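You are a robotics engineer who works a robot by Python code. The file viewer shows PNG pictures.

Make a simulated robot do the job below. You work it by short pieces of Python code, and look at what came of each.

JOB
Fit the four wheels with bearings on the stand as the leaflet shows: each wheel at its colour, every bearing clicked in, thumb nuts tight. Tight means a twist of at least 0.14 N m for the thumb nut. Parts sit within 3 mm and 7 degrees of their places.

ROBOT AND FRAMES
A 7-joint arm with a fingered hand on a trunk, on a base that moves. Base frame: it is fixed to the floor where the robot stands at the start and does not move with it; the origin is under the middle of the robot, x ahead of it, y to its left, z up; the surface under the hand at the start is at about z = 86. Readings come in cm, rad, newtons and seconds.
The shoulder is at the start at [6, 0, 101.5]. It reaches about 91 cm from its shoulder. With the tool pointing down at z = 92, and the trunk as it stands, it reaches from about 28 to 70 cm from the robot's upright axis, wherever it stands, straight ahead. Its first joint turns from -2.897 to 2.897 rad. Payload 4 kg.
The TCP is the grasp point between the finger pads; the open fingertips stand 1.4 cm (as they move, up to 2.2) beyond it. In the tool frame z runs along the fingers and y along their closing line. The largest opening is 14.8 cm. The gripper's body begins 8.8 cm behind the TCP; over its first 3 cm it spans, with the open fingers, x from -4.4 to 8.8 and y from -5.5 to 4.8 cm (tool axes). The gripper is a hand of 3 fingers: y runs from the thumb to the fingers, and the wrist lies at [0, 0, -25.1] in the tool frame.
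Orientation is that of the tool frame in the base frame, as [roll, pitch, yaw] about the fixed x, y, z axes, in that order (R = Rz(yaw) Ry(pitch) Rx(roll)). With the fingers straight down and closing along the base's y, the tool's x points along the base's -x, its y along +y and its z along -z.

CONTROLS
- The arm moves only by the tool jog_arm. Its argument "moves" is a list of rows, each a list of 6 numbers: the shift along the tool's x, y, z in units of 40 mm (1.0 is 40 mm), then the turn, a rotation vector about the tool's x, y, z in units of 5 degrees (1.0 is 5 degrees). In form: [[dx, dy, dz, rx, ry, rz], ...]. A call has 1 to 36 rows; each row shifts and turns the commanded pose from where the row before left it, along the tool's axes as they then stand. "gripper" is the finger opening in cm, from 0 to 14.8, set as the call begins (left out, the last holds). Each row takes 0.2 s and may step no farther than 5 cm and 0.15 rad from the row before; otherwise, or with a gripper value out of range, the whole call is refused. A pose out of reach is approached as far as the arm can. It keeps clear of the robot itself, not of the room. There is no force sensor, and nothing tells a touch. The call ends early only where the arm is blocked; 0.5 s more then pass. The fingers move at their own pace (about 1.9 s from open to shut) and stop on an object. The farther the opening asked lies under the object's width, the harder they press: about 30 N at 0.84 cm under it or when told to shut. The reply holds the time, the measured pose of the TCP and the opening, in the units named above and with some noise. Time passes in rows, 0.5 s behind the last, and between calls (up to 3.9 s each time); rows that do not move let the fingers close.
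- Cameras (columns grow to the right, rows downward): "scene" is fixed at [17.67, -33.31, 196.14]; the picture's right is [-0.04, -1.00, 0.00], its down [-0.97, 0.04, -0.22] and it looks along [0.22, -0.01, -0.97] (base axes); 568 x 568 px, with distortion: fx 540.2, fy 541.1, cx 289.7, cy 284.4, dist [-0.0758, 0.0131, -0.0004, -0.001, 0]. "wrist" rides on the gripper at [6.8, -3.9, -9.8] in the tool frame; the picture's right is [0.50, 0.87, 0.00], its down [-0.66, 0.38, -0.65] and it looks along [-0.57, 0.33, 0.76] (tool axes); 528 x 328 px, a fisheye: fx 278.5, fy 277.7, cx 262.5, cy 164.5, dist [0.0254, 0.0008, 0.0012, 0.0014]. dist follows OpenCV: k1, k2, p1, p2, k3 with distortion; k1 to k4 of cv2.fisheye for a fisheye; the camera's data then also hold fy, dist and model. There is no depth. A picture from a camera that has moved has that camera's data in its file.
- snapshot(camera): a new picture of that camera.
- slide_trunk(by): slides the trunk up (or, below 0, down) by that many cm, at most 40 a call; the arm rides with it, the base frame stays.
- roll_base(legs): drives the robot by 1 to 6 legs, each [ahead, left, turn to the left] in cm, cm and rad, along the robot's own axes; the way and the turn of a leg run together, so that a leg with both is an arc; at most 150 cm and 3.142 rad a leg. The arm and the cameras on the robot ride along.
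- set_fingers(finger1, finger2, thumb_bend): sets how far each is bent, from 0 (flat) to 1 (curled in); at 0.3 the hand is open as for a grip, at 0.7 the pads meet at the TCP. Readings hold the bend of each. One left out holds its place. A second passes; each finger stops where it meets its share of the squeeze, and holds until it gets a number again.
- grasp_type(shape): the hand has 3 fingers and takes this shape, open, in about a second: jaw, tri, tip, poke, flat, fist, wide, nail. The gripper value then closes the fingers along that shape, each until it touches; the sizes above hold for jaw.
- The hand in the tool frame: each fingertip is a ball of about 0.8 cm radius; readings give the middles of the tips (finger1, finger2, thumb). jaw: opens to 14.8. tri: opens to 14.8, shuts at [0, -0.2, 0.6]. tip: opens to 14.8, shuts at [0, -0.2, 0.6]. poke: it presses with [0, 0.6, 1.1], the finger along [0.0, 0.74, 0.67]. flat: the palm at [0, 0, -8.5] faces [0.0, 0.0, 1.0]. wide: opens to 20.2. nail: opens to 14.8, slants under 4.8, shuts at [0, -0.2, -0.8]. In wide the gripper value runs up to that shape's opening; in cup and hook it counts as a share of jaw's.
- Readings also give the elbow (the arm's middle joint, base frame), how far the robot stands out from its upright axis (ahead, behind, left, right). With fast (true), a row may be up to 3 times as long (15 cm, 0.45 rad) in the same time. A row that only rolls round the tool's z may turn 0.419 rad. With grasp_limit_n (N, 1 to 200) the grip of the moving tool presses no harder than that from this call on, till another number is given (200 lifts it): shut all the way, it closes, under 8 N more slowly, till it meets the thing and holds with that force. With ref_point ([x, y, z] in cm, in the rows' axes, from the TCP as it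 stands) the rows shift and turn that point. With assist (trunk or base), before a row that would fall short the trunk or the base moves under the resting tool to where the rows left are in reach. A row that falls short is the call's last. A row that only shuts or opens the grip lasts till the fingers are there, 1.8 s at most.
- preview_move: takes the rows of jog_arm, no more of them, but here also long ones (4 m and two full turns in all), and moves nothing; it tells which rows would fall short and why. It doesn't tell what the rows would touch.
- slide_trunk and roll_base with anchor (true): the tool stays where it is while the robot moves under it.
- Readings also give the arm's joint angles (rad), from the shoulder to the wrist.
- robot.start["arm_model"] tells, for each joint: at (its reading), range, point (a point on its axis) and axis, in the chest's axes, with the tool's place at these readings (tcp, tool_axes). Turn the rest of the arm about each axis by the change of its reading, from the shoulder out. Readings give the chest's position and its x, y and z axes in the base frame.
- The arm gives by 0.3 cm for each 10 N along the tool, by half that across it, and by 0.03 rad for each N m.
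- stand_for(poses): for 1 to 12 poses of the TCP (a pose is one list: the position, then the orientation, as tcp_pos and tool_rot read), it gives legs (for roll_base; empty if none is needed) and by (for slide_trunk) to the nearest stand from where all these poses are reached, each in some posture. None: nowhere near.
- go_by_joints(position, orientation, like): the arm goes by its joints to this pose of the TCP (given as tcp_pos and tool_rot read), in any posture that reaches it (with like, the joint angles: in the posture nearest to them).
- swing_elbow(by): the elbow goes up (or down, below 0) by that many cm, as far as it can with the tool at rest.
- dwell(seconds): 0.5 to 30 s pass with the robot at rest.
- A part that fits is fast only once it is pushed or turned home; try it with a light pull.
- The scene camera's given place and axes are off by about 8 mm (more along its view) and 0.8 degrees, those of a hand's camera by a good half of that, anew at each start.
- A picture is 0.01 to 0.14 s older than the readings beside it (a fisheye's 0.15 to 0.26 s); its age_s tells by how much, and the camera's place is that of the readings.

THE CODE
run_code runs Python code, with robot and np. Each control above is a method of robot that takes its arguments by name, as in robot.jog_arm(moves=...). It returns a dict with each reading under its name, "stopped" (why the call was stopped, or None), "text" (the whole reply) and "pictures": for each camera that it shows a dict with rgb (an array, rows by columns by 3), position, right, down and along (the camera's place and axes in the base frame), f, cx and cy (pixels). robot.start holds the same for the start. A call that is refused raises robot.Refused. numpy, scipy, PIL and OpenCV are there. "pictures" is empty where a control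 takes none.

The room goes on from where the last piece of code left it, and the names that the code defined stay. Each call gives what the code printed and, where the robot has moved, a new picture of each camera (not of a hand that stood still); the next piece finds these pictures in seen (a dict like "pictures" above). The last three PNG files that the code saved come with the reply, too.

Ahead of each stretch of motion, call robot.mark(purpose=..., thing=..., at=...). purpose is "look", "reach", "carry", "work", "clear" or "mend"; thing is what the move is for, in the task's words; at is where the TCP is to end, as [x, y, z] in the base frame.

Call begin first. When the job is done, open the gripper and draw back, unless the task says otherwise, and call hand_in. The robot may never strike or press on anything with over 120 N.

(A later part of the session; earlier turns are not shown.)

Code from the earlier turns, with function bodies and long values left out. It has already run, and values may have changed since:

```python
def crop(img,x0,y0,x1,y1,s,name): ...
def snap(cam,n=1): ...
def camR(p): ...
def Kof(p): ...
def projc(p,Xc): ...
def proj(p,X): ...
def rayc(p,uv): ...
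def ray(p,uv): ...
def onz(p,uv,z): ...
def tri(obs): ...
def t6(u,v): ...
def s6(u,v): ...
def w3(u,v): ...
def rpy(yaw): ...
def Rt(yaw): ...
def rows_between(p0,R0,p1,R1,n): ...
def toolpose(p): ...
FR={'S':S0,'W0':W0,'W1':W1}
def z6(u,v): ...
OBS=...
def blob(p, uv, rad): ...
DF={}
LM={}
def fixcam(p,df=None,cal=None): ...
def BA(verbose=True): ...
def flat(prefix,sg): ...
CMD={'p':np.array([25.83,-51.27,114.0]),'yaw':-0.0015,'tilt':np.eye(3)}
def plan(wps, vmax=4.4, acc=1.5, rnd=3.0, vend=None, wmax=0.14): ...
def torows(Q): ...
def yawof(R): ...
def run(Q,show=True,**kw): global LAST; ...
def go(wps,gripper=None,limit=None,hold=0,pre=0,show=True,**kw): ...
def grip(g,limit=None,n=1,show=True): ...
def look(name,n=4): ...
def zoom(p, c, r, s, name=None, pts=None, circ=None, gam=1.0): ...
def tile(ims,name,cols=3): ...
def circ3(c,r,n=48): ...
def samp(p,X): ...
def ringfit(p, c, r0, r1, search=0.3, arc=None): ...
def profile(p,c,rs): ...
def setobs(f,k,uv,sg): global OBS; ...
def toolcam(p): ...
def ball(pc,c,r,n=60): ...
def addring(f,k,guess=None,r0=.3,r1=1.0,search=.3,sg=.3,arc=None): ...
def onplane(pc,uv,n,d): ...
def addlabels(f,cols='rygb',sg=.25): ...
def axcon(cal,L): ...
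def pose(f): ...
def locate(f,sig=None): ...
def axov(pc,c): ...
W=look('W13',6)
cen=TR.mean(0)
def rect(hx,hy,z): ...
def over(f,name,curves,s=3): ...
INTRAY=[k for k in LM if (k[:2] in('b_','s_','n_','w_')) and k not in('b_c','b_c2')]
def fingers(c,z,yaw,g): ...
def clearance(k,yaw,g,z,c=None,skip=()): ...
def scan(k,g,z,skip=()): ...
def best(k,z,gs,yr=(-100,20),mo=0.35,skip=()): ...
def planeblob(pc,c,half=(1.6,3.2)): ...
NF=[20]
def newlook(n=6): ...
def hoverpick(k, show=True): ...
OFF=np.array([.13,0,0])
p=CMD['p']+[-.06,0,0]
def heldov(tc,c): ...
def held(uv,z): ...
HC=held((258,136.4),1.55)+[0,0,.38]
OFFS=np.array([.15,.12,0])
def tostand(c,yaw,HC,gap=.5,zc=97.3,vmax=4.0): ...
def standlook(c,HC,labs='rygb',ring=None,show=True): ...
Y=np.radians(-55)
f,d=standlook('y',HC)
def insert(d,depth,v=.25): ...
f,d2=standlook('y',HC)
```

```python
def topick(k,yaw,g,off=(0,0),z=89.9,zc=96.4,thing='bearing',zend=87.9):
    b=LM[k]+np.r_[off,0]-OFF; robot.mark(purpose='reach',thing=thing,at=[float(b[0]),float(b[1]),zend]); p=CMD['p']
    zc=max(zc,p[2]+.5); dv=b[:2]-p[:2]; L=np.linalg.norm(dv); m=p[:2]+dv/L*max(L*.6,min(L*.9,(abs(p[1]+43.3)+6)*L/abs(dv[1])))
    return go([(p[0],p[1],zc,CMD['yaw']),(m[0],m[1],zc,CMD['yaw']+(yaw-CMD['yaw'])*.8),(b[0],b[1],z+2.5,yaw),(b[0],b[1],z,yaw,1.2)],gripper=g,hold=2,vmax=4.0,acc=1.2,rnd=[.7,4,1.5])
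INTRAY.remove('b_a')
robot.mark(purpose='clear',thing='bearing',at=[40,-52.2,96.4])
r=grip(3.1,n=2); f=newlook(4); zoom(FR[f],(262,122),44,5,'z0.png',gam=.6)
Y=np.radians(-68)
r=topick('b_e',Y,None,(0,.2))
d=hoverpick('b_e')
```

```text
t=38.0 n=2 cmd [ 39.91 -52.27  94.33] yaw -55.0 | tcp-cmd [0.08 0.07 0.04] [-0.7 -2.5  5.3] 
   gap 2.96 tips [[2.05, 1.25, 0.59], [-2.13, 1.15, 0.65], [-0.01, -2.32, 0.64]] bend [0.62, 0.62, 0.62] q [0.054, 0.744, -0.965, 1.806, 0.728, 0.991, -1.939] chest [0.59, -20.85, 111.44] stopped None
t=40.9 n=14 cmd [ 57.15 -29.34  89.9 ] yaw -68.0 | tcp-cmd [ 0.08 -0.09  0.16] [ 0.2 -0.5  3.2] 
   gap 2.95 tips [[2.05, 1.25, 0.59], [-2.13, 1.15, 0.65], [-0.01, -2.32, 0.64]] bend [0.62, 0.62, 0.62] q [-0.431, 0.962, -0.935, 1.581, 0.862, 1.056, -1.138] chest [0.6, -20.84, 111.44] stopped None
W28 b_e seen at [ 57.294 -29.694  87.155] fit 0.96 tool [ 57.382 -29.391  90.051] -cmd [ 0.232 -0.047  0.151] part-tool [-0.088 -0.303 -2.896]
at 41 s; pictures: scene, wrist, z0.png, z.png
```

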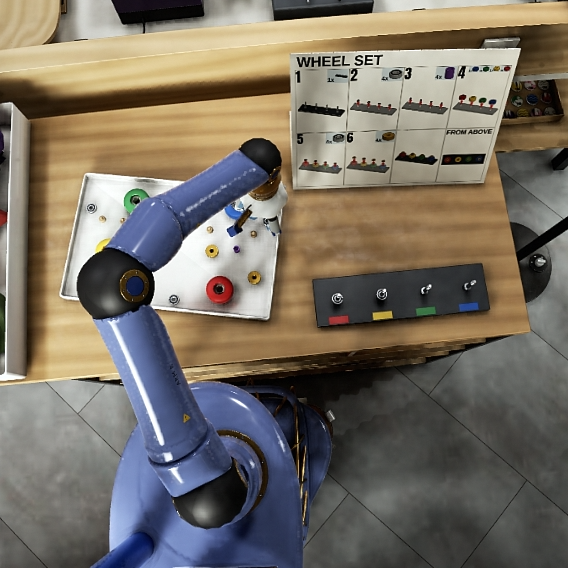

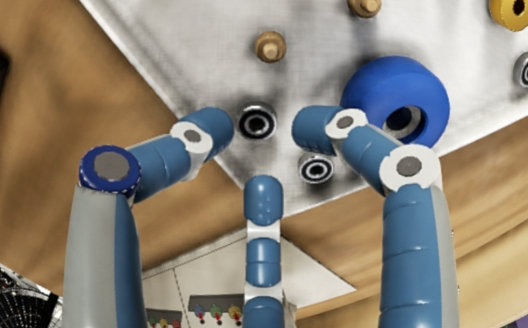

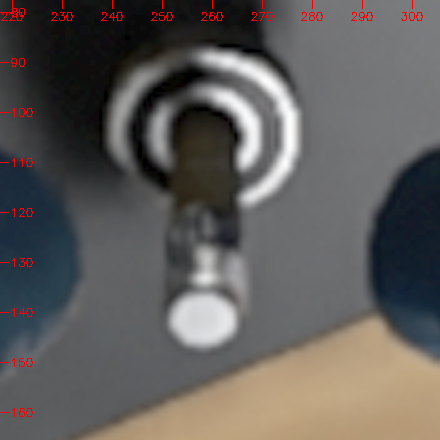

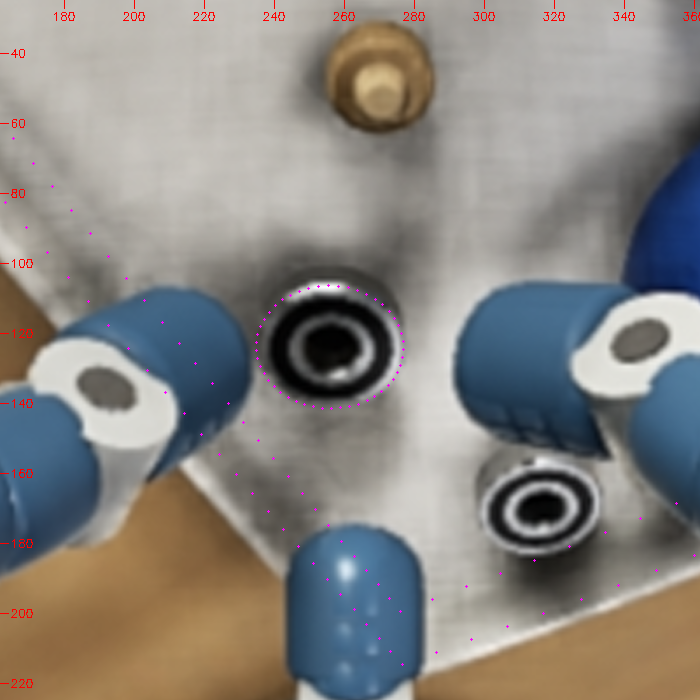

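```python
def pickb(k,shift,zg=87.8,tol=.32,want=(0,0),nxt=None,zl=91):
    Y=CMD['yaw']; p=CMD['p']+np.r_[shift,0]
    go([(p[0],p[1],CMD['p'][2]-.4,Y,.4),(p[0],p[1],zg,Y,.5)],hold=1,rnd=.2)
    d=hoverpick(k,False)
    if np.hypot(*(d[:2]-want))>tol: print('NOT CENTRED'); return None
    grip(0,limit=8,n=5)
    robot.mark(purpose='carry',thing='bearing',at=nxt)
    go([(p[0],p[1],zl,Y,.8)],hold=1)
    f=newlook(8); zoom(FR[f],(262,140),36,10,'z.png',gam=.7); INTRAY.remove(k); return f
f=pickb('b_e',(-.07,-.2),want=(0,-.1),nxt=[40.6,-61.25,94.3])
```

```text
t=42.2 n=6 cmd [ 57.08 -29.54  87.8 ] yaw -68.0 | tcp-cmd [0.06 0.02 0.37] [ 1.9 -2.   3.2] 
   gap 2.96 tips [[2.04, 1.07, 0.64], [-2.13, 1.15, 0.65], [-0.01, -2.32, 0.64]] bend [0.62, 0.62, 0.62] q [-0.414, 0.988, -0.902, 1.588, 0.881, 1.018, -1.154] chest [0.55, -20.84, 111.45] stopped None
W29 b_e seen at [ 57.232 -29.697  87.155] fit 0.72 tool [ 57.207 -29.52   88.102] -cmd [0.126 0.023 0.302] part-tool [ 0.026 -0.177 -0.947]
t=43.4 n=5 cmd [ 57.08 -29.54  87.8 ] yaw -68.0 | tcp-cmd [0.06 0.06 0.36] [ 0.2 -0.5  3.2] 
   gap 1.58 tips [[1.35, 0.65, 0.64], [-1.4, 0.8, 0.51], [-0.05, -1.46, 0.62]] bend [0.66, 0.66, 0.66] q [-0.414, 0.988, -0.904, 1.59, 0.881, 1.018, -1.152] chest [0.56, -20.83, 111.44] stopped None
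t=44.9 n=6 cmd [ 57.08 -29.54  91.  ] yaw -68.0 | tcp-cmd [ 0.15 -0.02 -0.11] [ 0.2 -0.5  3.2] 
   gap 1.43 tips [[0.87, 0.44, 0.5], [-1.16, 0.61, 0.4], [0.01, -1.19, 0.47]] bend [0.69, 0.68, 0.66] q [-0.436, 0.948, -0.949, 1.581, 0.852, 1.072, -1.136] chest [0.6, -20.84, 111.41] stopped None
at 45 s; pictures: scene, wrist, z.png
```

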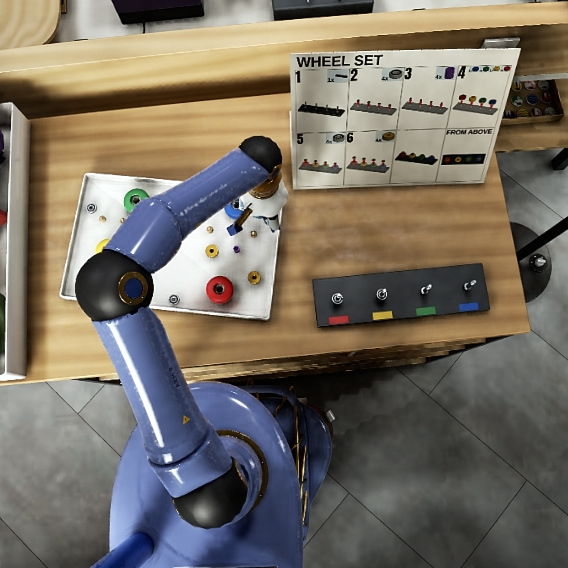

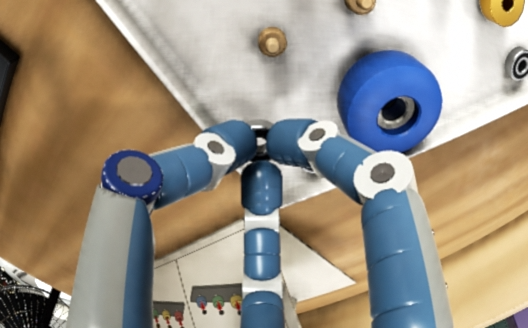

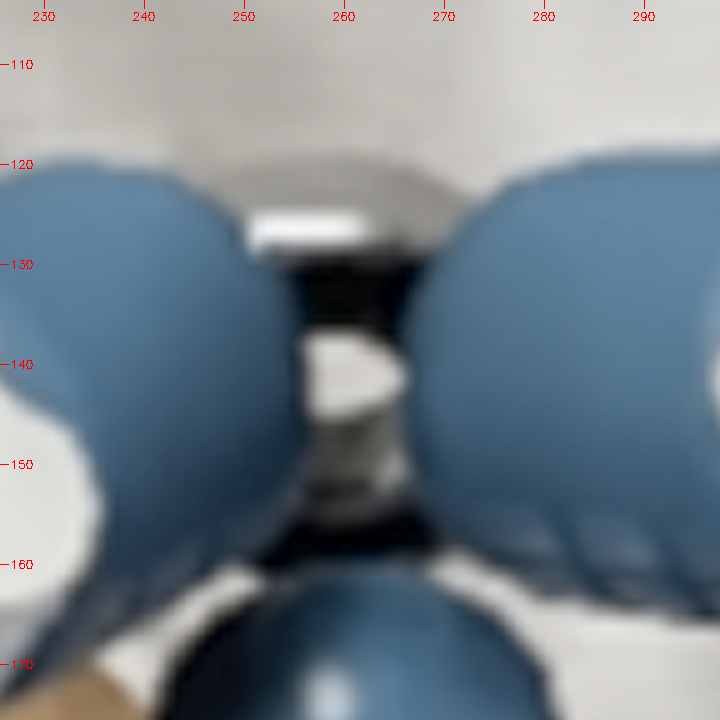

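```python
HC=held((258.5,141.1),1.5)+[0,0,.38]; print(HC)
OFFS=np.array([.2,.12,0])
r=tostand('g',CMD['yaw'],HC)
f,d=standlook('g',HC)
```

```text
[-0.217 -0.025  1.88 ]
t=48.4 n=16 cmd [ 40.33 -61.15  95.55] yaw -68.0 | tcp-cmd [0.18 0.05 0.09] [ 0.2 -0.5  3.2] 
   gap 1.41 tips [[0.87, 0.44, 0.5], [-1.16, 0.61, 0.4], [0.01, -1.19, 0.47]] bend [0.69, 0.68, 0.66] q [0.283, 0.894, -0.963, 1.487, 0.77, 1.169, -1.766] chest [0.59, -20.85, 111.4] stopped None
W31 tool [ 40.555 -60.983  95.582] -cmd [0.227 0.172 0.032] tilt [ 0.8 -0.4  2.9] res {'lab_g': [0.2, -0.1], 'lab_b': [-0.2, 0.0]}
axle-part (base) [-0.029 -0.053 -0.532]
at 48 s; pictures: scene, wrist, z.png
```

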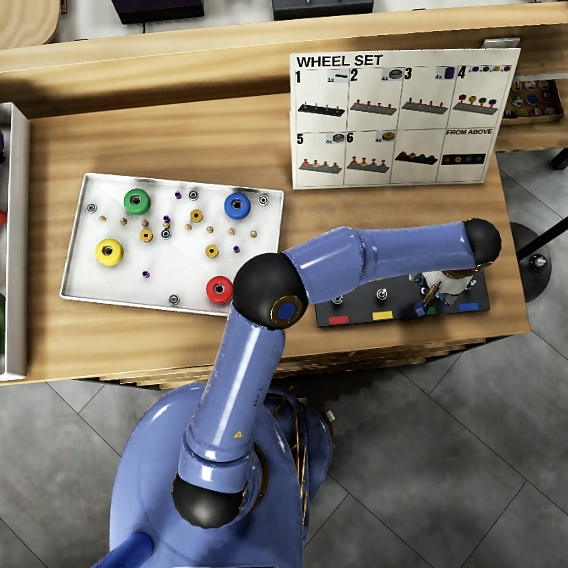

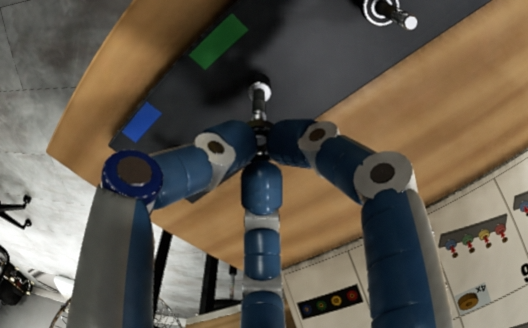

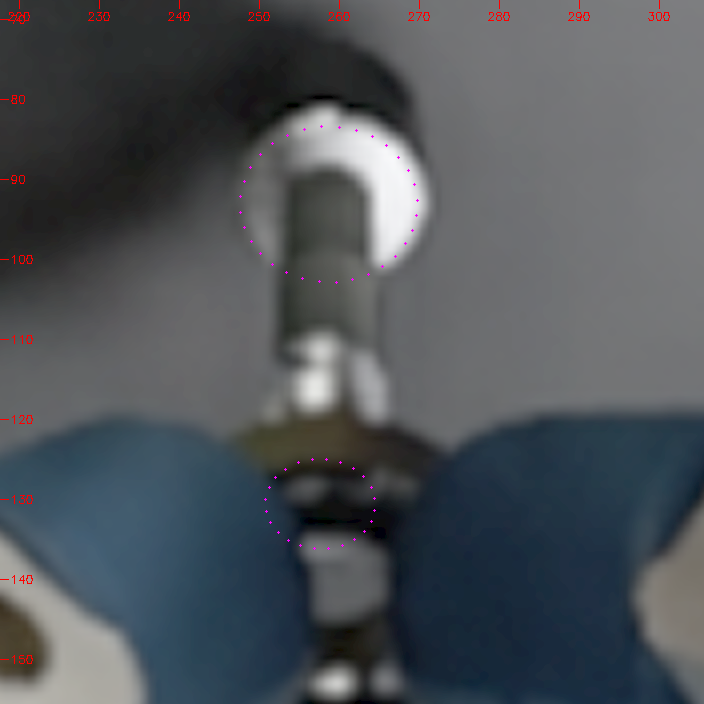

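```python
r=insert(d*[.7,.7,1],.75)
f,d2=standlook('g',HC)
```

```text
t=50.3 n=7 cmd [ 40.31 -61.19  94.27] yaw -68.0 | tcp-cmd [0.14 0.01 0.08] [ 0.2 -0.5  3.2] 
   gap 1.41 tips [[0.87, 0.44, 0.5], [-1.16, 0.61, 0.4], [0.01, -1.19, 0.47]] bend [0.69, 0.68, 0.66] q [0.279, 0.92, -0.967, 1.499, 0.799, 1.152, -1.787] chest [0.59, -20.85, 111.45] stopped None
skip b 7.41 False
W32 tool [ 40.498 -61.007  94.265] -cmd [ 0.19   0.186 -0.002] tilt [1.1 2.1 2.8] res {'lab_g': [0.1, -0.1]}
axle-part (base) [ 0.034 -0.03   0.785]
at 50 s; pictures: scene, wrist, z.png
```

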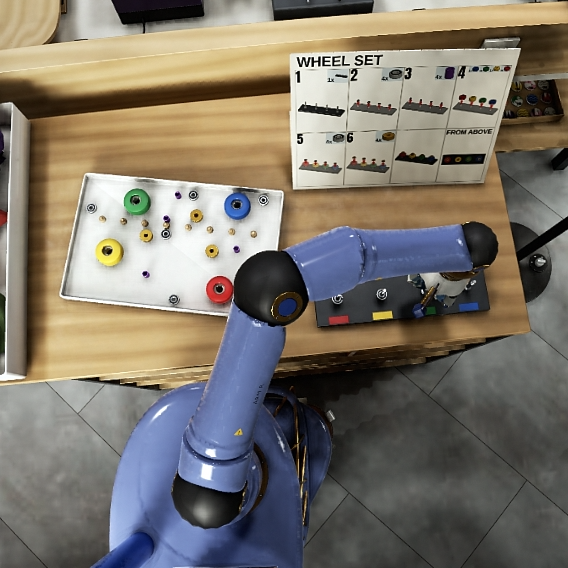

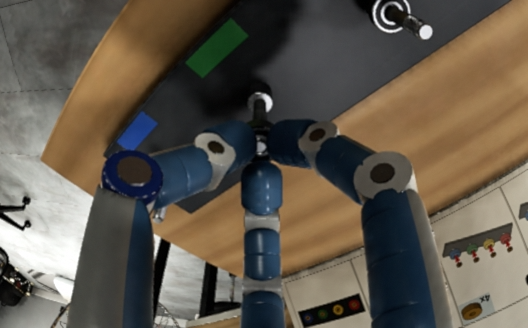

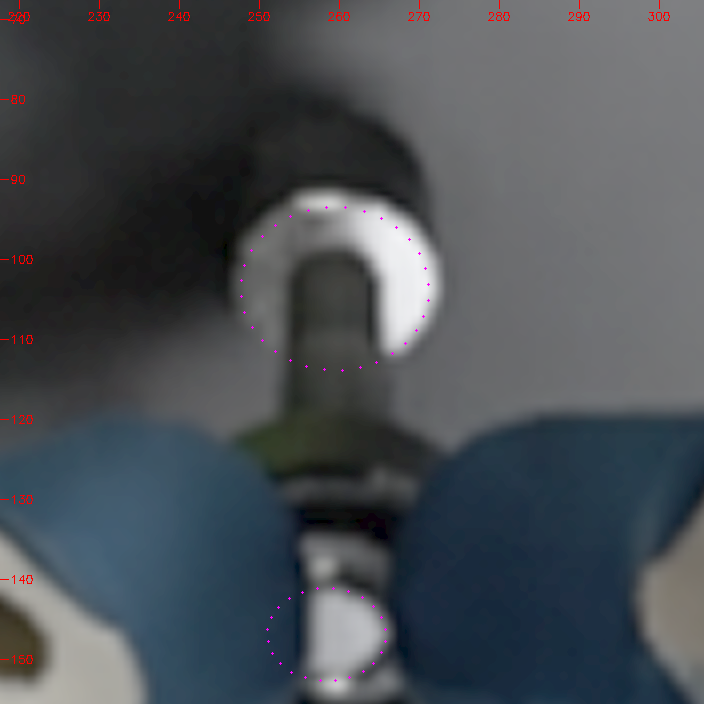

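```python
robot.mark(purpose='clear',thing='bearing',at=[40.5,-61.1,96.4])
r=grip(3.2,n=2); f=newlook(4); zoom(FR[f],(262,122),44,5,'z0.png',gam=.6)
Y=np.radians(-95)
r=topick('b_d',Y,None)
d=hoverpick('b_d')
```

```text
t=51.4 n=2 cmd [ 40.31 -61.19  94.27] yaw -68.0 | tcp-cmd [ 0.19 -0.02  0.19] [ 0.2 -0.5  3.2] 
   gap 3.16 tips [[2.07, 1.18, 0.48], [-2.18, 1.22, 0.62], [-0.04, -2.4, 0.59]] bend [0.61, 0.62, 0.62] q [0.279, 0.92, -0.969, 1.499, 0.799, 1.154, -1.787] chest [0.59, -20.85, 111.45] stopped None
t=55.7 n=21 cmd [54.97 -7.83 89.9 ] yaw -95.0 | tcp-cmd [0.05 0.14 0.  ] [-2.  -0.4  1.5] 
   gap 3.17 tips [[2.07, 1.18, 0.48], [-2.18, 1.22, 0.62], [-0.04, -2.4, 0.59]] bend [0.61, 0.62, 0.62] q [-0.942, 1.009, -1.052, 1.644, 0.972, 1.094, -0.316] chest [0.58, -20.83, 111.47] stopped None
W34 b_d seen at [54.996 -8.124 87.158] fit 0.52 tool [55.025 -7.813 89.949] -cmd [0.052 0.016 0.049] part-tool [-0.029 -0.311 -2.792]
at 56 s; pictures: scene, wrist, z0.png, z.png
```

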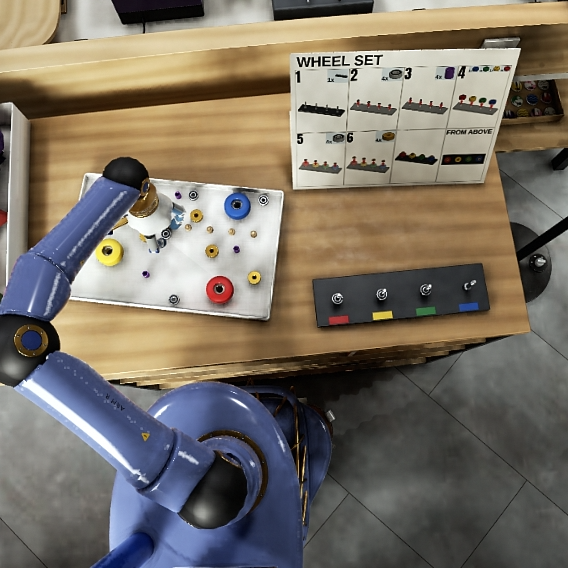

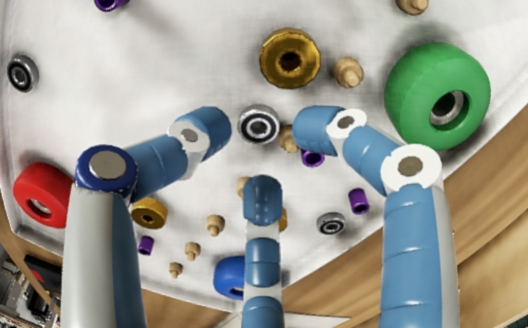

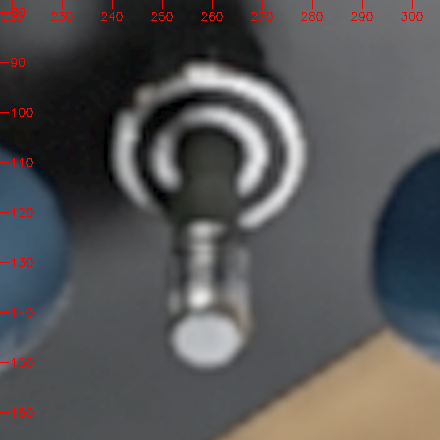

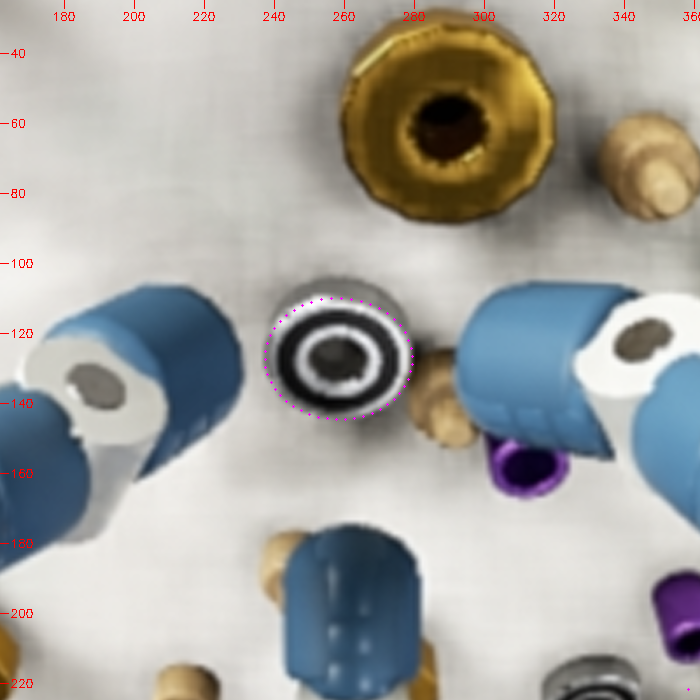

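```python
f='W34'
addring(f,'b_d',search=.45); addring(f,'b_b',search=.5); addring(f,'b_g',search=.5,sg=.5); addring(f,'n_d',r0=.25,r1=.8,search=.5,sg=.5)
addring('W28','b_e',search=.45); addring('W28','b_f',search=.45); addring('W21','b_a',search=.3); addring('W22','b_a',search=.3);addring('W29','b_e',search=.3)
for k,v in {'W26':('ax_y_top',(258.2,141.3)),'W13':('ax_r_top',(263.7,143.2)),'W33':('ax_g_top',(259,145.5))}.items(): setobs(k,*v,.4)
sd=BA(); t,R=pose(f); print(LM['b_d']-t)
for k in LM:
    if k[:2] in('ax','la','b_'): print(k,LM[k])
```

```text
W34 b_d [54.996 -8.124 87.158] [258.284 127.757] 0.52
W34 b_b [ 40.613 -10.096  87.154] [18.76 76.35] 0.91
W34 b_g [ 63.697 -13.955  87.157] [331.327 227.019] 0.75
W34 n_d [54.609 -3.975 87.771] [289.783  61.079] 0.76
W28 b_e [ 57.294 -29.694  87.155] [255.807 124.41 ] 0.96
W28 b_f [ 62.059 -28.876  87.16 ] [316.12  170.194] 0.36
W21 b_a [ 39.863 -26.45   87.165] [260.025 123.905] 0.7
W22 b_a [ 39.899 -26.319  87.165] [259.357 147.485] 0.64
W29 b_e [ 57.232 -29.697  87.155] [258.43  147.388] 0.72
cal w [ 0.235 -0.026  0.496] [-12.21   -3.794   2.355] sd [0.056 0.058 0.03 ] [1.565 1.328 1.314] 
cal s [ 0.051  0.119 -0.231] [ 1.879 -3.083 -7.483]
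S rms 0.13   []
W0 rms 0.4 [-0.083  0.038  0.131] [-0.281  0.411  0.16 ] []
W1 rms 0.32 [ 0.046  0.048 -0.018] [ 0.206 -0.483 -0.737] []
W2 rms 0.15 [-0.101  0.063 -0.101] [1.74  0.152 2.4  ] []
W3 rms 0.48 [-0.021 -0.036 -0.043] [-0.439  0.659  1.577] []
S2 rms 0.08   []
W4 rms 0.08 [ 0.04  -0.143  0.127] [-0.834 -0.633  0.06 ] []
W5 rms 0.08 [-0.08   0.021  0.134] [-0.411 -0.285  0.753] []
W6 rms 0.11 [ 0.033  0.002 -0.093] [-0.702  0.631  0.859] []
W7 rms 0.05 [0.018 0.033 0.001] [ 1.266 -1.874  1.876] []
W10 rms 0.14 [ 0.002 -0.025 -0.074] [ 1.077 -0.618 -1.17 ] []
W11 rms 0.15 [-0.01   0.002 -0.057] [-0.721 -0.195 -2.018] []
W13 rms 0.05 [0.047 0.027 0.033] [ 0.023 -0.036 -0.003] []
W21 rms 0.03 [ 0.052 -0.008  0.032] [-0.014 -0.078  0.001] []
W22 rms 0.05 [ 0.009 -0.131  0.043] [-0.055 -0.002  0.006] []
W25 rms 0.06 [-0.025 -0.031  0.006] [-0.211  0.138 -0.494] []
W26 rms 0.05 [ 0.042  0.01  -0.018] [ 0.098 -0.213  0.245] []
W28 rms 0.03 [-0.035  0.017 -0.043] [0.014 0.18  0.031] []
W29 rms 0.02 [ 0.013  0.033 -0.008] [ 0.019 -0.008 -0.001] []
W31 rms 0.07 [-0.025  0.008  0.012] [-0.09   0.15  -0.373] []
W32 rms 0.04 [-0.013  0.048 -0.017] [ 0.202  0.015 -0.118] []
W33 rms 0.04 [-0.015 -0.039  0.01 ] [-0.032  0.011 -0.003] []
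W34 rms 0.06 [ 0.037  0.082 -0.067] [ 0.287 -0.716 -0.698] []
[-0.114 -0.152 -2.7  ]
ax_g_sh [ 40.468 -61.274  88.935]
ax_g_top [ 40.467 -61.274  93.146]
ax_r_sh [ 39.299 -43.303  88.935]
ax_r_top [ 39.299 -43.301  93.148]
ax_y_sh [ 39.881 -52.29   88.935]
ax_y_top [ 39.883 -52.288  93.149]
b_a [ 39.815 -26.43   87.178]
b_b [40.696 -9.8   87.181]
b_c [48.267 -8.121 87.176]
b_d [54.949 -7.882 87.181]
b_e [ 57.123 -29.588  87.177]
b_f [ 61.858 -28.776  87.181]
b_g [ 63.581 -13.68   87.179]
b_h [61.562  8.506 87.176]
lab_b [ 37.079 -70.513  87.425]
lab_g [ 36.5   -61.509  87.426]
lab_r [ 35.318 -43.543  87.426]
lab_y [ 35.921 -52.535  87.426]
b_c2 [ 44.586 -12.173  87.184]
ax_b_top [ 41.17  -70.23   93.166]
ax_b_sh [ 41.174 -70.229  88.962]
at 56 s; pictures: none, as the robot has not moved
```

```python
for nm in ('top','sh'): LM['ax_b_'+nm]=2*LM['ax_g_'+nm]-LM['ax_y_'+nm]
cen=cen+[-.12,-.04]
for i in (5,6,7): LM[f'p{i}']=LM['p1']+(LM['p8']-LM['p1'])/7*(i-1)
f=pickb('b_d',(-.12,-.22),nxt=[41.05,-70.25,94.3])
```

```text
t=57.0 n=6 cmd [54.85 -8.05 87.8 ] yaw -95.0 | tcp-cmd [0.22 0.02 0.21] [-2.  -0.4  1.5] 
   gap 3.18 tips [[2.04, 1.18, 0.63], [-2.18, 1.22, 0.62], [-0.04, -2.4, 0.59]] bend [0.62, 0.62, 0.61] q [-0.923, 1.033, -1.021, 1.651, 0.995, 1.058, -0.333] chest [0.55, -20.84, 111.48] stopped None
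W35 b_d seen at [54.985 -7.86  87.181] fit 0.75 tool [55.057 -7.957 87.982] -cmd [0.204 0.092 0.182] part-tool [-0.072  0.097 -0.801]
t=58.5 n=5 cmd [54.85 -8.05 87.8 ] yaw -95.0 | tcp-cmd [0.03 0.17 0.16] [-1.9  0.8  1.5] 
   gap 1.69 tips [[1.34, 0.75, 0.53], [-1.27, 0.77, 0.49], [0.02, -1.68, 0.62]] bend [0.67, 0.66, 0.65] q [-0.925, 1.031, -1.021, 1.653, 0.993, 1.059, -0.332] chest [0.54, -20.83, 111.46] stopped None
t=59.9 n=6 cmd [54.85 -8.05 91.  ] yaw -95.0 | tcp-cmd [ 0.23 -0.1   0.09] [-1.2 -2.5  1.5] 
   gap 1.56 tips [[0.93, 0.49, 0.4], [-1.0, 0.63, 0.39], [0.01, -1.24, 0.43]] bend [0.69, 0.69, 0.66] q [-0.946, 0.991, -1.072, 1.646, 0.96, 1.112, -0.319] chest [0.74, -20.77, 111.53] stopped None
at 60 s; pictures: scene, wrist, z.png
```

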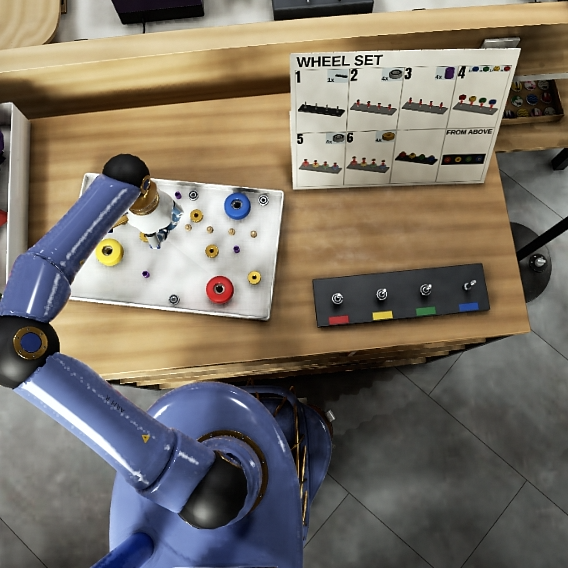

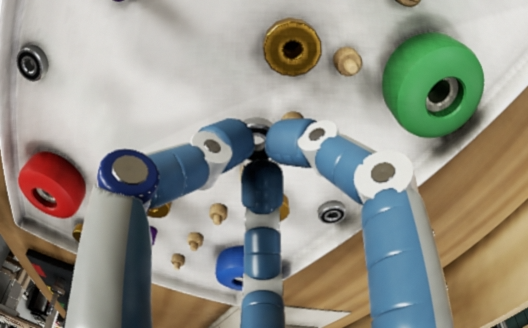

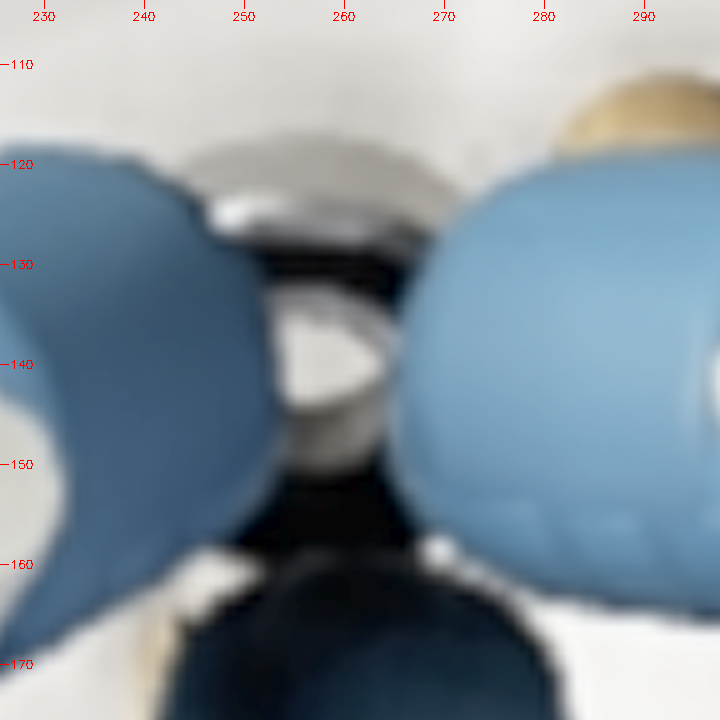

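```python
HC=held((256.2,139.6),1.48)+[0,0,.38]; print(HC)
OFFS=np.array([.2,.15,0])
r=tostand('b',np.radians(-55),HC)
f,d=standlook('b',HC)
```

```text
[-0.085 -0.246  1.86 ]
t=64.5 n=23 cmd [ 41.  -70.2  95.5] yaw -55.0 | tcp-cmd [0.1  0.03 0.14] [-0.7 -2.5  0.3] 
   gap 1.56 tips [[0.89, 0.49, 0.43], [-1.0, 0.63, 0.39], [0.01, -1.24, 0.43]] bend [0.69, 0.69, 0.66] q [0.574, 1.065, -0.874, 1.033, 0.763, 1.333, -1.932] chest [0.56, -20.81, 111.35] stopped None
W37 tool [ 41.162 -70.169  95.573] -cmd [0.158 0.029 0.071] tilt [ 0.6 -0.4 -0.5] res {'lab_b': [0.0, 0.1]}
axle-part (base) [ 0.041  0.119 -0.571]
at 65 s; pictures: scene, wrist, z.png
```

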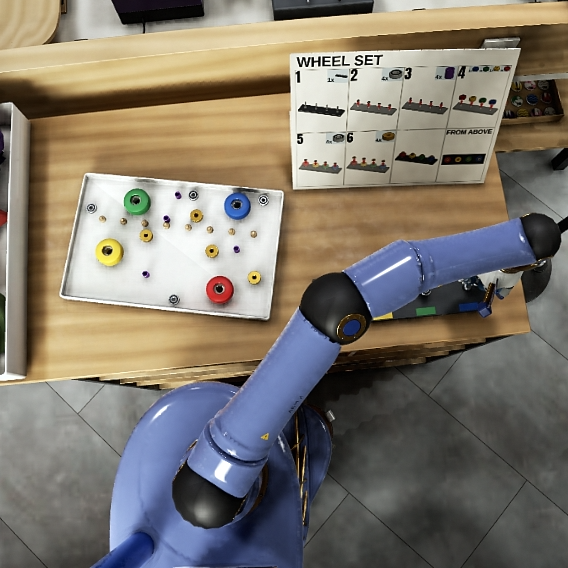

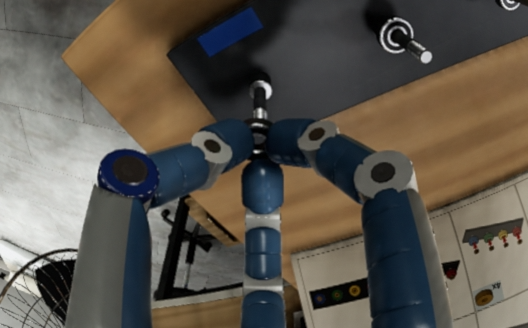

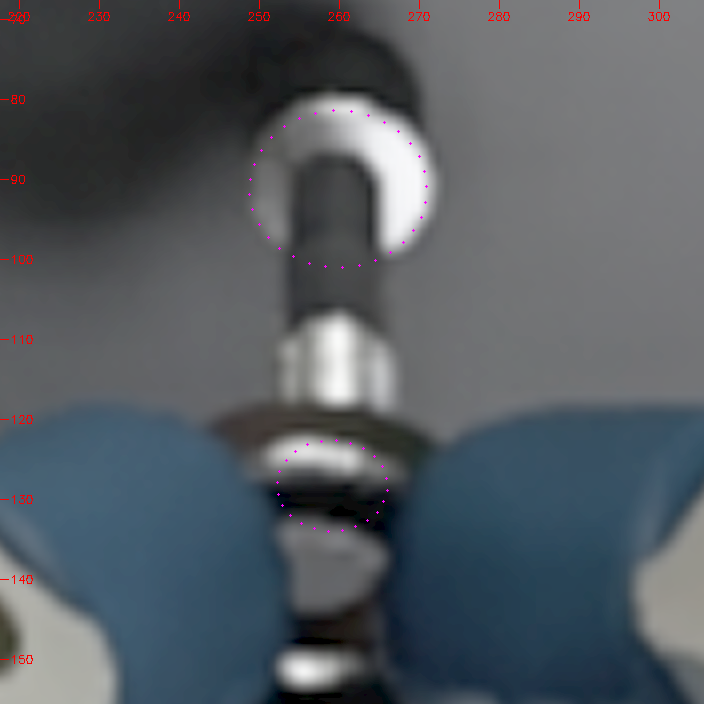

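```python
r=insert(d*[.9,.9,1],.75)
f,d2=standlook('b',HC)
for k in INTRAY:
    if k[0]=='s': best(k,88.05,(1.8,2.2))
```

```text
t=66.0 n=7 cmd [ 41.04 -70.09  94.18] yaw -55.0 | tcp-cmd [0.13 0.13 0.02] [-0.7 -2.5  0.3] 
   gap 1.56 tips [[0.89, 0.49, 0.43], [-1.0, 0.63, 0.39], [0.01, -1.24, 0.43]] bend [0.69, 0.69, 0.66] q [0.567, 1.075, -0.862, 1.056, 0.766, 1.304, -1.937] chest [0.55, -20.81, 111.35] stopped None
W38 tool [ 41.267 -70.055  94.122] -cmd [ 0.227  0.036 -0.059] tilt [-0.5 -0.6  1.1] res {'lab_b': [-0.0, 0.1]}
axle-part (base) [-0.065  0.008  0.88 ]
s_a g=1.8 yaw -30 off [-0. -0.] own 0.30 other 0.96 p2
s_a g=2.2 yaw -97 off [-0. -0.] own 0.50 other 1.38 p2
s_b g=1.8 yaw -90 off [0. 0.] own 0.30 other 2.48 w_y
s_b g=2.2 yaw -95 off [-0.  0.] own 0.50 other 2.40 w_y
s_c g=1.8 yaw -32 off [ 0.27 -0.01] own 0.18 other 0.18 p5
s_c g=2.2 yaw -32 off [0.35 0.01] own 0.33 other 0.32 p5
s_d g=1.8 yaw -80 off [0. 0.] own 0.30 other 0.34 b_g
s_d g=2.2 yaw -83 off [0.   0.19] own 0.35 other 0.35 b_g
at 66 s; pictures: scene, wrist, z.png
```

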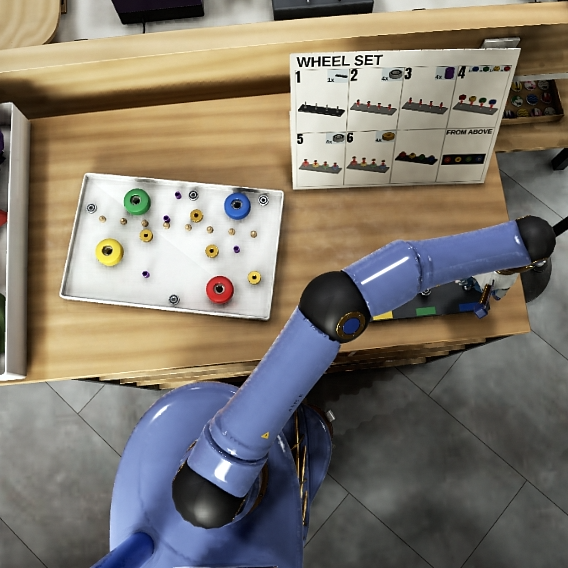

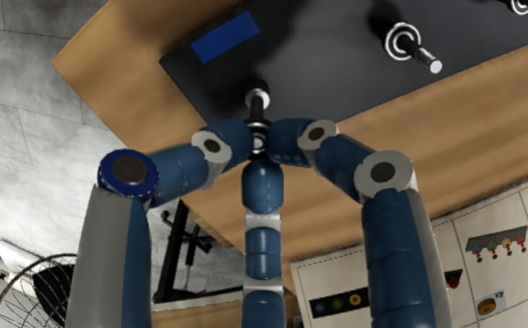

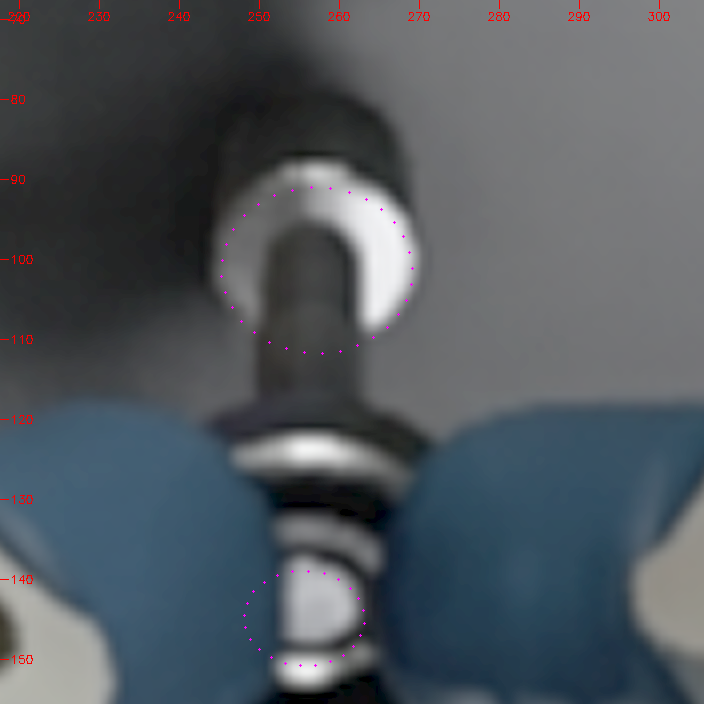

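```python
robot.mark(purpose='clear',thing='bearing',at=[41.1,-70.1,96.4])
r=grip(2.8,n=2); f=newlook(4); zoom(FR[f],(262,122),44,5,'z0.png',gam=.6)
for k in ('s_a','s_b','s_c','s_d'):
    OBS[:]=[o for o in OBS if o[1]!=k]; LM[k][2]=87.9
Y=np.radians(-55)
r=topick('s_a',Y,2.3,z=90.2,thing='spacer')
d=hoverpick('s_a'); f=f'W{NF[0]}'; pc=fixcam(FR[f]); t,R=pose(f); X=t+d
zoom(FR[f],proj(pc,X)[0],24,14,'z2.png',circ=[proj(pc,circ3(X,.6)),proj(pc,circ3(X,.44)),proj(pc,circ3(X-[0,0,1.43],.6))]);
```

```text
t=67.0 n=2 cmd [ 41.04 -70.09  94.18] yaw -55.0 | tcp-cmd [0.15 0.12 0.03] [-0.7 -2.5  0.3] 
   gap 2.96 tips [[1.94, 1.04, 0.64], [-1.93, 1.1, 0.58], [-0.01, -2.23, 0.45]] bend [0.62, 0.63, 0.62] q [0.567, 1.075, -0.862, 1.056, 0.766, 1.302, -1.937] chest [0.56, -20.8, 111.35] stopped None
t=70.9 n=19 cmd [ 50.8  -22.98  90.2 ] yaw -55.0 | tcp-cmd [-0.01  0.15  0.12] [-2.  -0.7  0.3] 
   gap 2.42 tips [[1.65, 0.94, 0.64], [-1.75, 1.08, 0.52], [-0.01, -1.98, 0.59]] bend [0.64, 0.64, 0.63] q [-0.656, 0.794, -0.937, 1.897, 0.826, 0.895, -1.312] chest [0.56, -20.84, 111.59] stopped None
W40 s_a seen at [ 50.93  -22.947  87.9  ] fit 0.71 tool [ 50.913 -22.941  90.114] -cmd [ 0.112  0.037 -0.086] part-tool [ 0.018 -0.007 -2.214]
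at 71 s; pictures: scene, wrist, z0.png, z.png, z2.png
```

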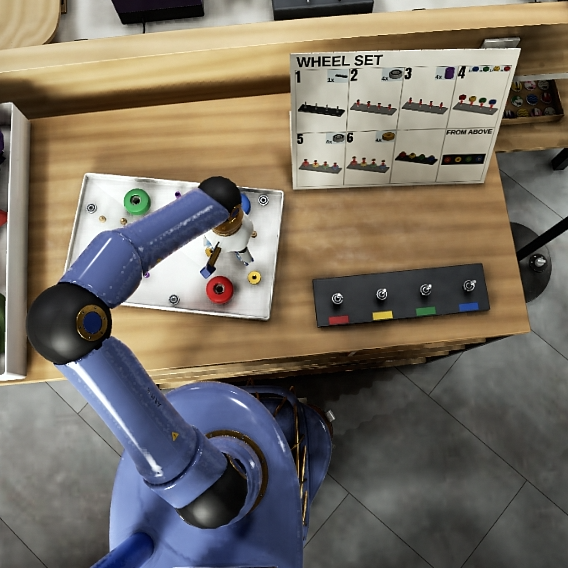

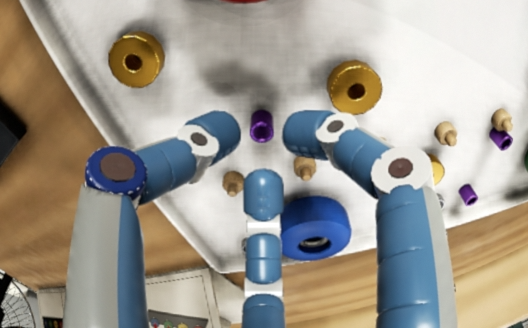

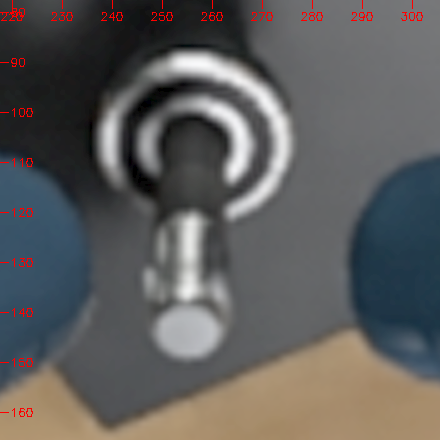

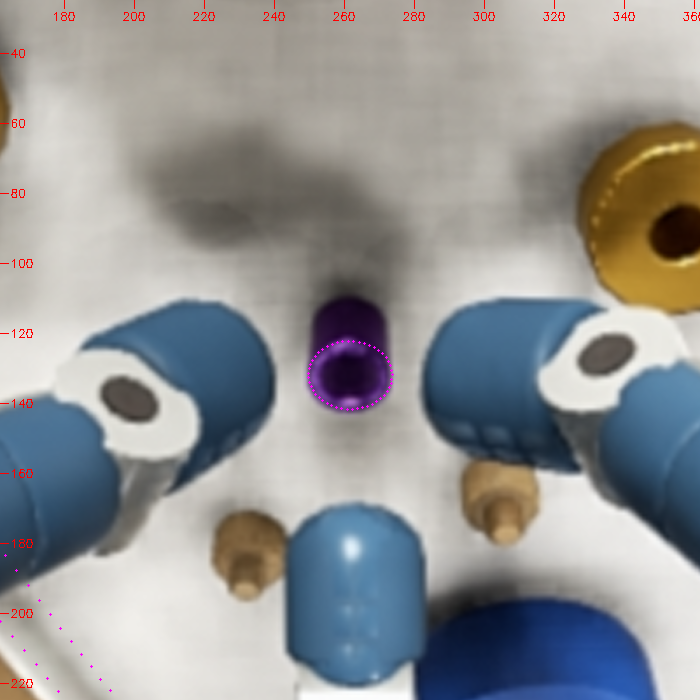

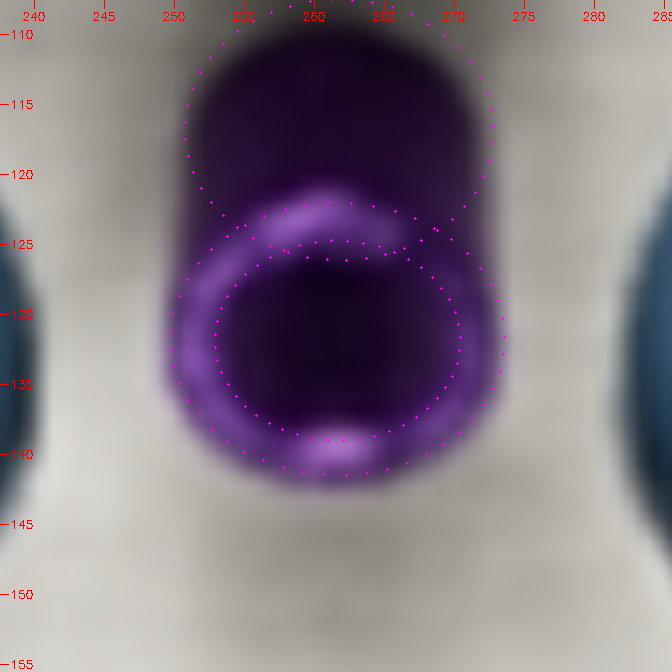

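```python
for k in ('s_a','s_b','s_c','s_d'): LM[k][2]=87.83
def picks(k,shift,zg=87.9,tol=.3,want=(0,0),nxt=None,zl=91,g=.5,limit=5,thing='spacer',n=5):
    Y=CMD['yaw']; p=CMD['p']+np.r_[shift,0]
    go([(p[0],p[1],CMD['p'][2]-.4,Y,.4),(p[0],p[1],zg,Y,.55)],hold=1,rnd=.2)
    d=hoverpick(k,False)
    if np.hypot(*(d[:2]-want))>tol: print('NOT CENTRED'); return None
    grip(g,limit=limit,n=n); f0=newlook(4)
    robot.mark(purpose='carry',thing=thing,at=nxt)
    go([(p[0],p[1],zl,Y,.8)],hold=1)
    f=newlook(8); R_=30 if k[0]!='w' else 80; tile([zoom(FR[x],(262,145),R_,300/R_,gam=.7) for x in (f0,f)],'z.png'); INTRAY.remove(k); return f
f=picks('s_a',(-.03,-.05),nxt=[39.3,-43.3,92])
```

```text
t=72.3 n=6 cmd [ 50.77 -23.03  87.9 ] yaw -55.0 | tcp-cmd [0.14 0.1  0.08] [-2.  -0.7  0.3] 
   gap 2.42 tips [[1.65, 0.94, 0.64], [-1.75, 1.08, 0.52], [-0.01, -1.98, 0.59]] bend [0.64, 0.64, 0.63] q [-0.621, 0.829, -0.887, 1.901, 0.862, 0.85, -1.339] chest [0.55, -20.84, 111.6] stopped None
W41 s_a seen at [ 50.722 -22.744  87.83 ] fit 0.73 tool [ 50.743 -22.817  87.927] -cmd [-0.027  0.211  0.027] part-tool [-0.022  0.073 -0.097]
t=74.0 n=5 cmd [ 50.77 -23.03  87.9 ] yaw -55.0 | tcp-cmd [0.13 0.1  0.06] [-2.  -0.7  0.3] 
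   gap 1.05 tips [[1.04, 0.63, 0.47], [-1.13, 0.74, 0.56], [-0.01, -1.19, 0.54]] bend [0.68, 0.68, 0.67] q [-0.623, 0.829, -0.887, 1.901, 0.864, 0.848, -1.34] chest [0.56, -20.85, 111.59] stopped None
t=75.5 n=6 cmd [ 50.77 -23.03  91.  ] yaw -55.0 | tcp-cmd [0.1 0.1 0.2] [-0.7 -2.5  0.3] 
   gap 1.04 tips [[0.93, 0.68, 0.48], [-1.09, 0.59, 0.46], [-0.01, -1.19, 0.54]] bend [0.69, 0.68, 0.67] q [-0.67, 0.78, -0.96, 1.888, 0.81, 0.918, -1.302] chest [0.57, -20.84, 111.59] stopped None
at 76 s; pictures: scene, wrist, z.png
```

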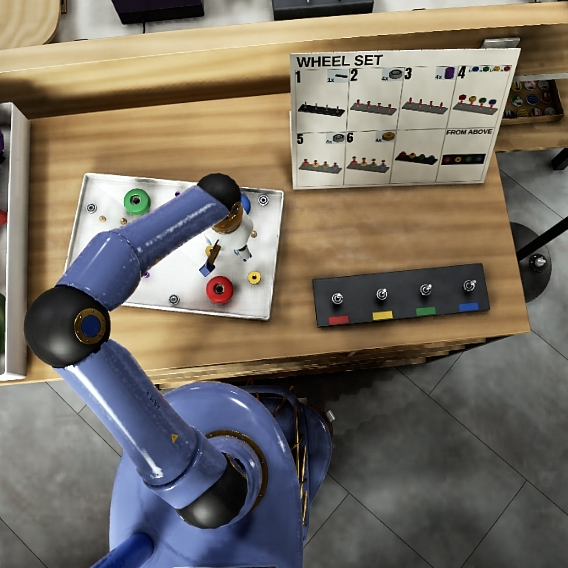

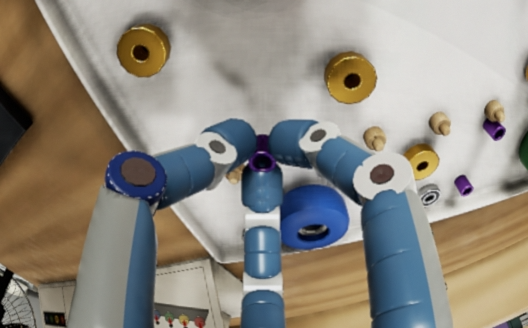

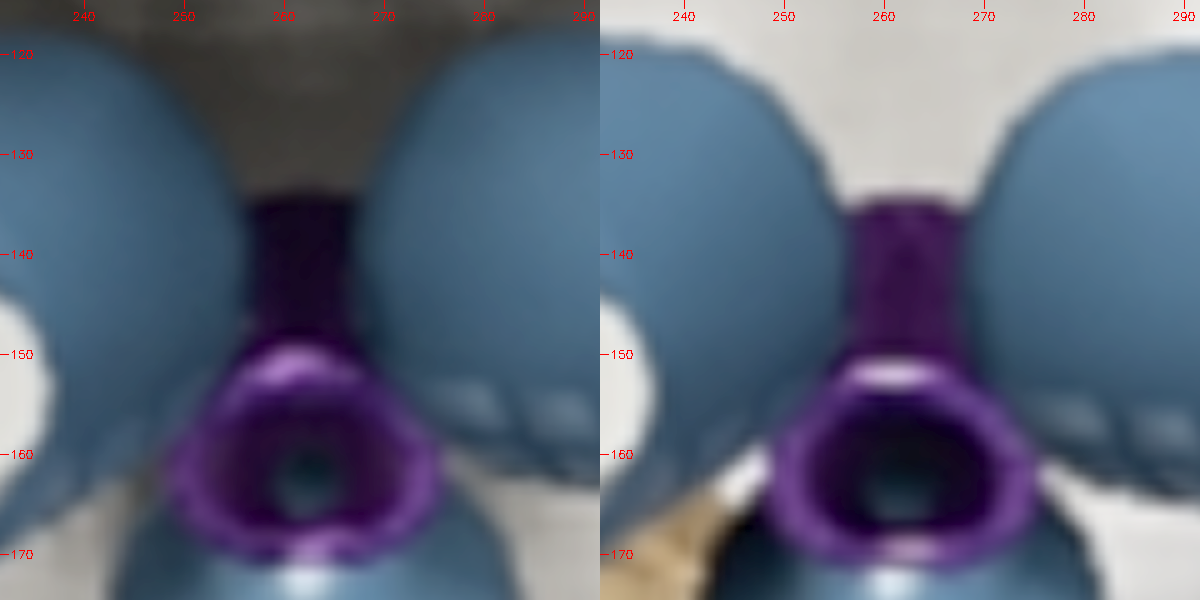

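```python
ucam=np.array([.866,-.5,0])
def spacer_hc(top,vb,ub,zt=.15):
    a=held(top,zt); b=held((ub,vb),zt+1.3)-ucam*.59; print('top',a,'bottom',b); return np.r_[(.35*a+.65*b)[:2],zt+1.35]
HC=spacer_hc((262,161.2),133.8,262.2)
OFFS=np.array([.18,.15,0])
r=tostand('r',CMD['yaw'],HC,gap=.55)
f,d=standlook('r',HC,ring=[(89.63,1.1)])
```

```text
top [-0.141  0.111  0.15 ] bottom [-0.137  0.119  1.45 ]
t=78.2 n=13 cmd [ 38.94 -43.4   95.2 ] yaw -55.0 | tcp-cmd [0.02 0.   0.09] [-0.5 -1.1 -0.7] 
   gap 0.98 tips [[1.0, 0.71, 0.62], [-1.15, 0.66, 0.53], [-0.03, -1.2, 0.5]] bend [0.68, 0.68, 0.67] q [-0.241, 0.588, -1.056, 2.053, 0.67, 0.892, -1.808] chest [0.55, -20.85, 111.55] stopped None
W44 tool [ 38.982 -43.41   95.282] -cmd [ 0.037 -0.005  0.084] tilt [-0.5 -0.1  1. ] res {'lab_r': [-0.0, -0.1], 'lab_y': [0.1, 0.1], 'lab_g': [0.0, 0.0], 'lab_b': [0.1, -0.0]}
axle-part (base) [ 0.143  0.156 -0.634]
at 78 s; pictures: scene, wrist, z.png
```

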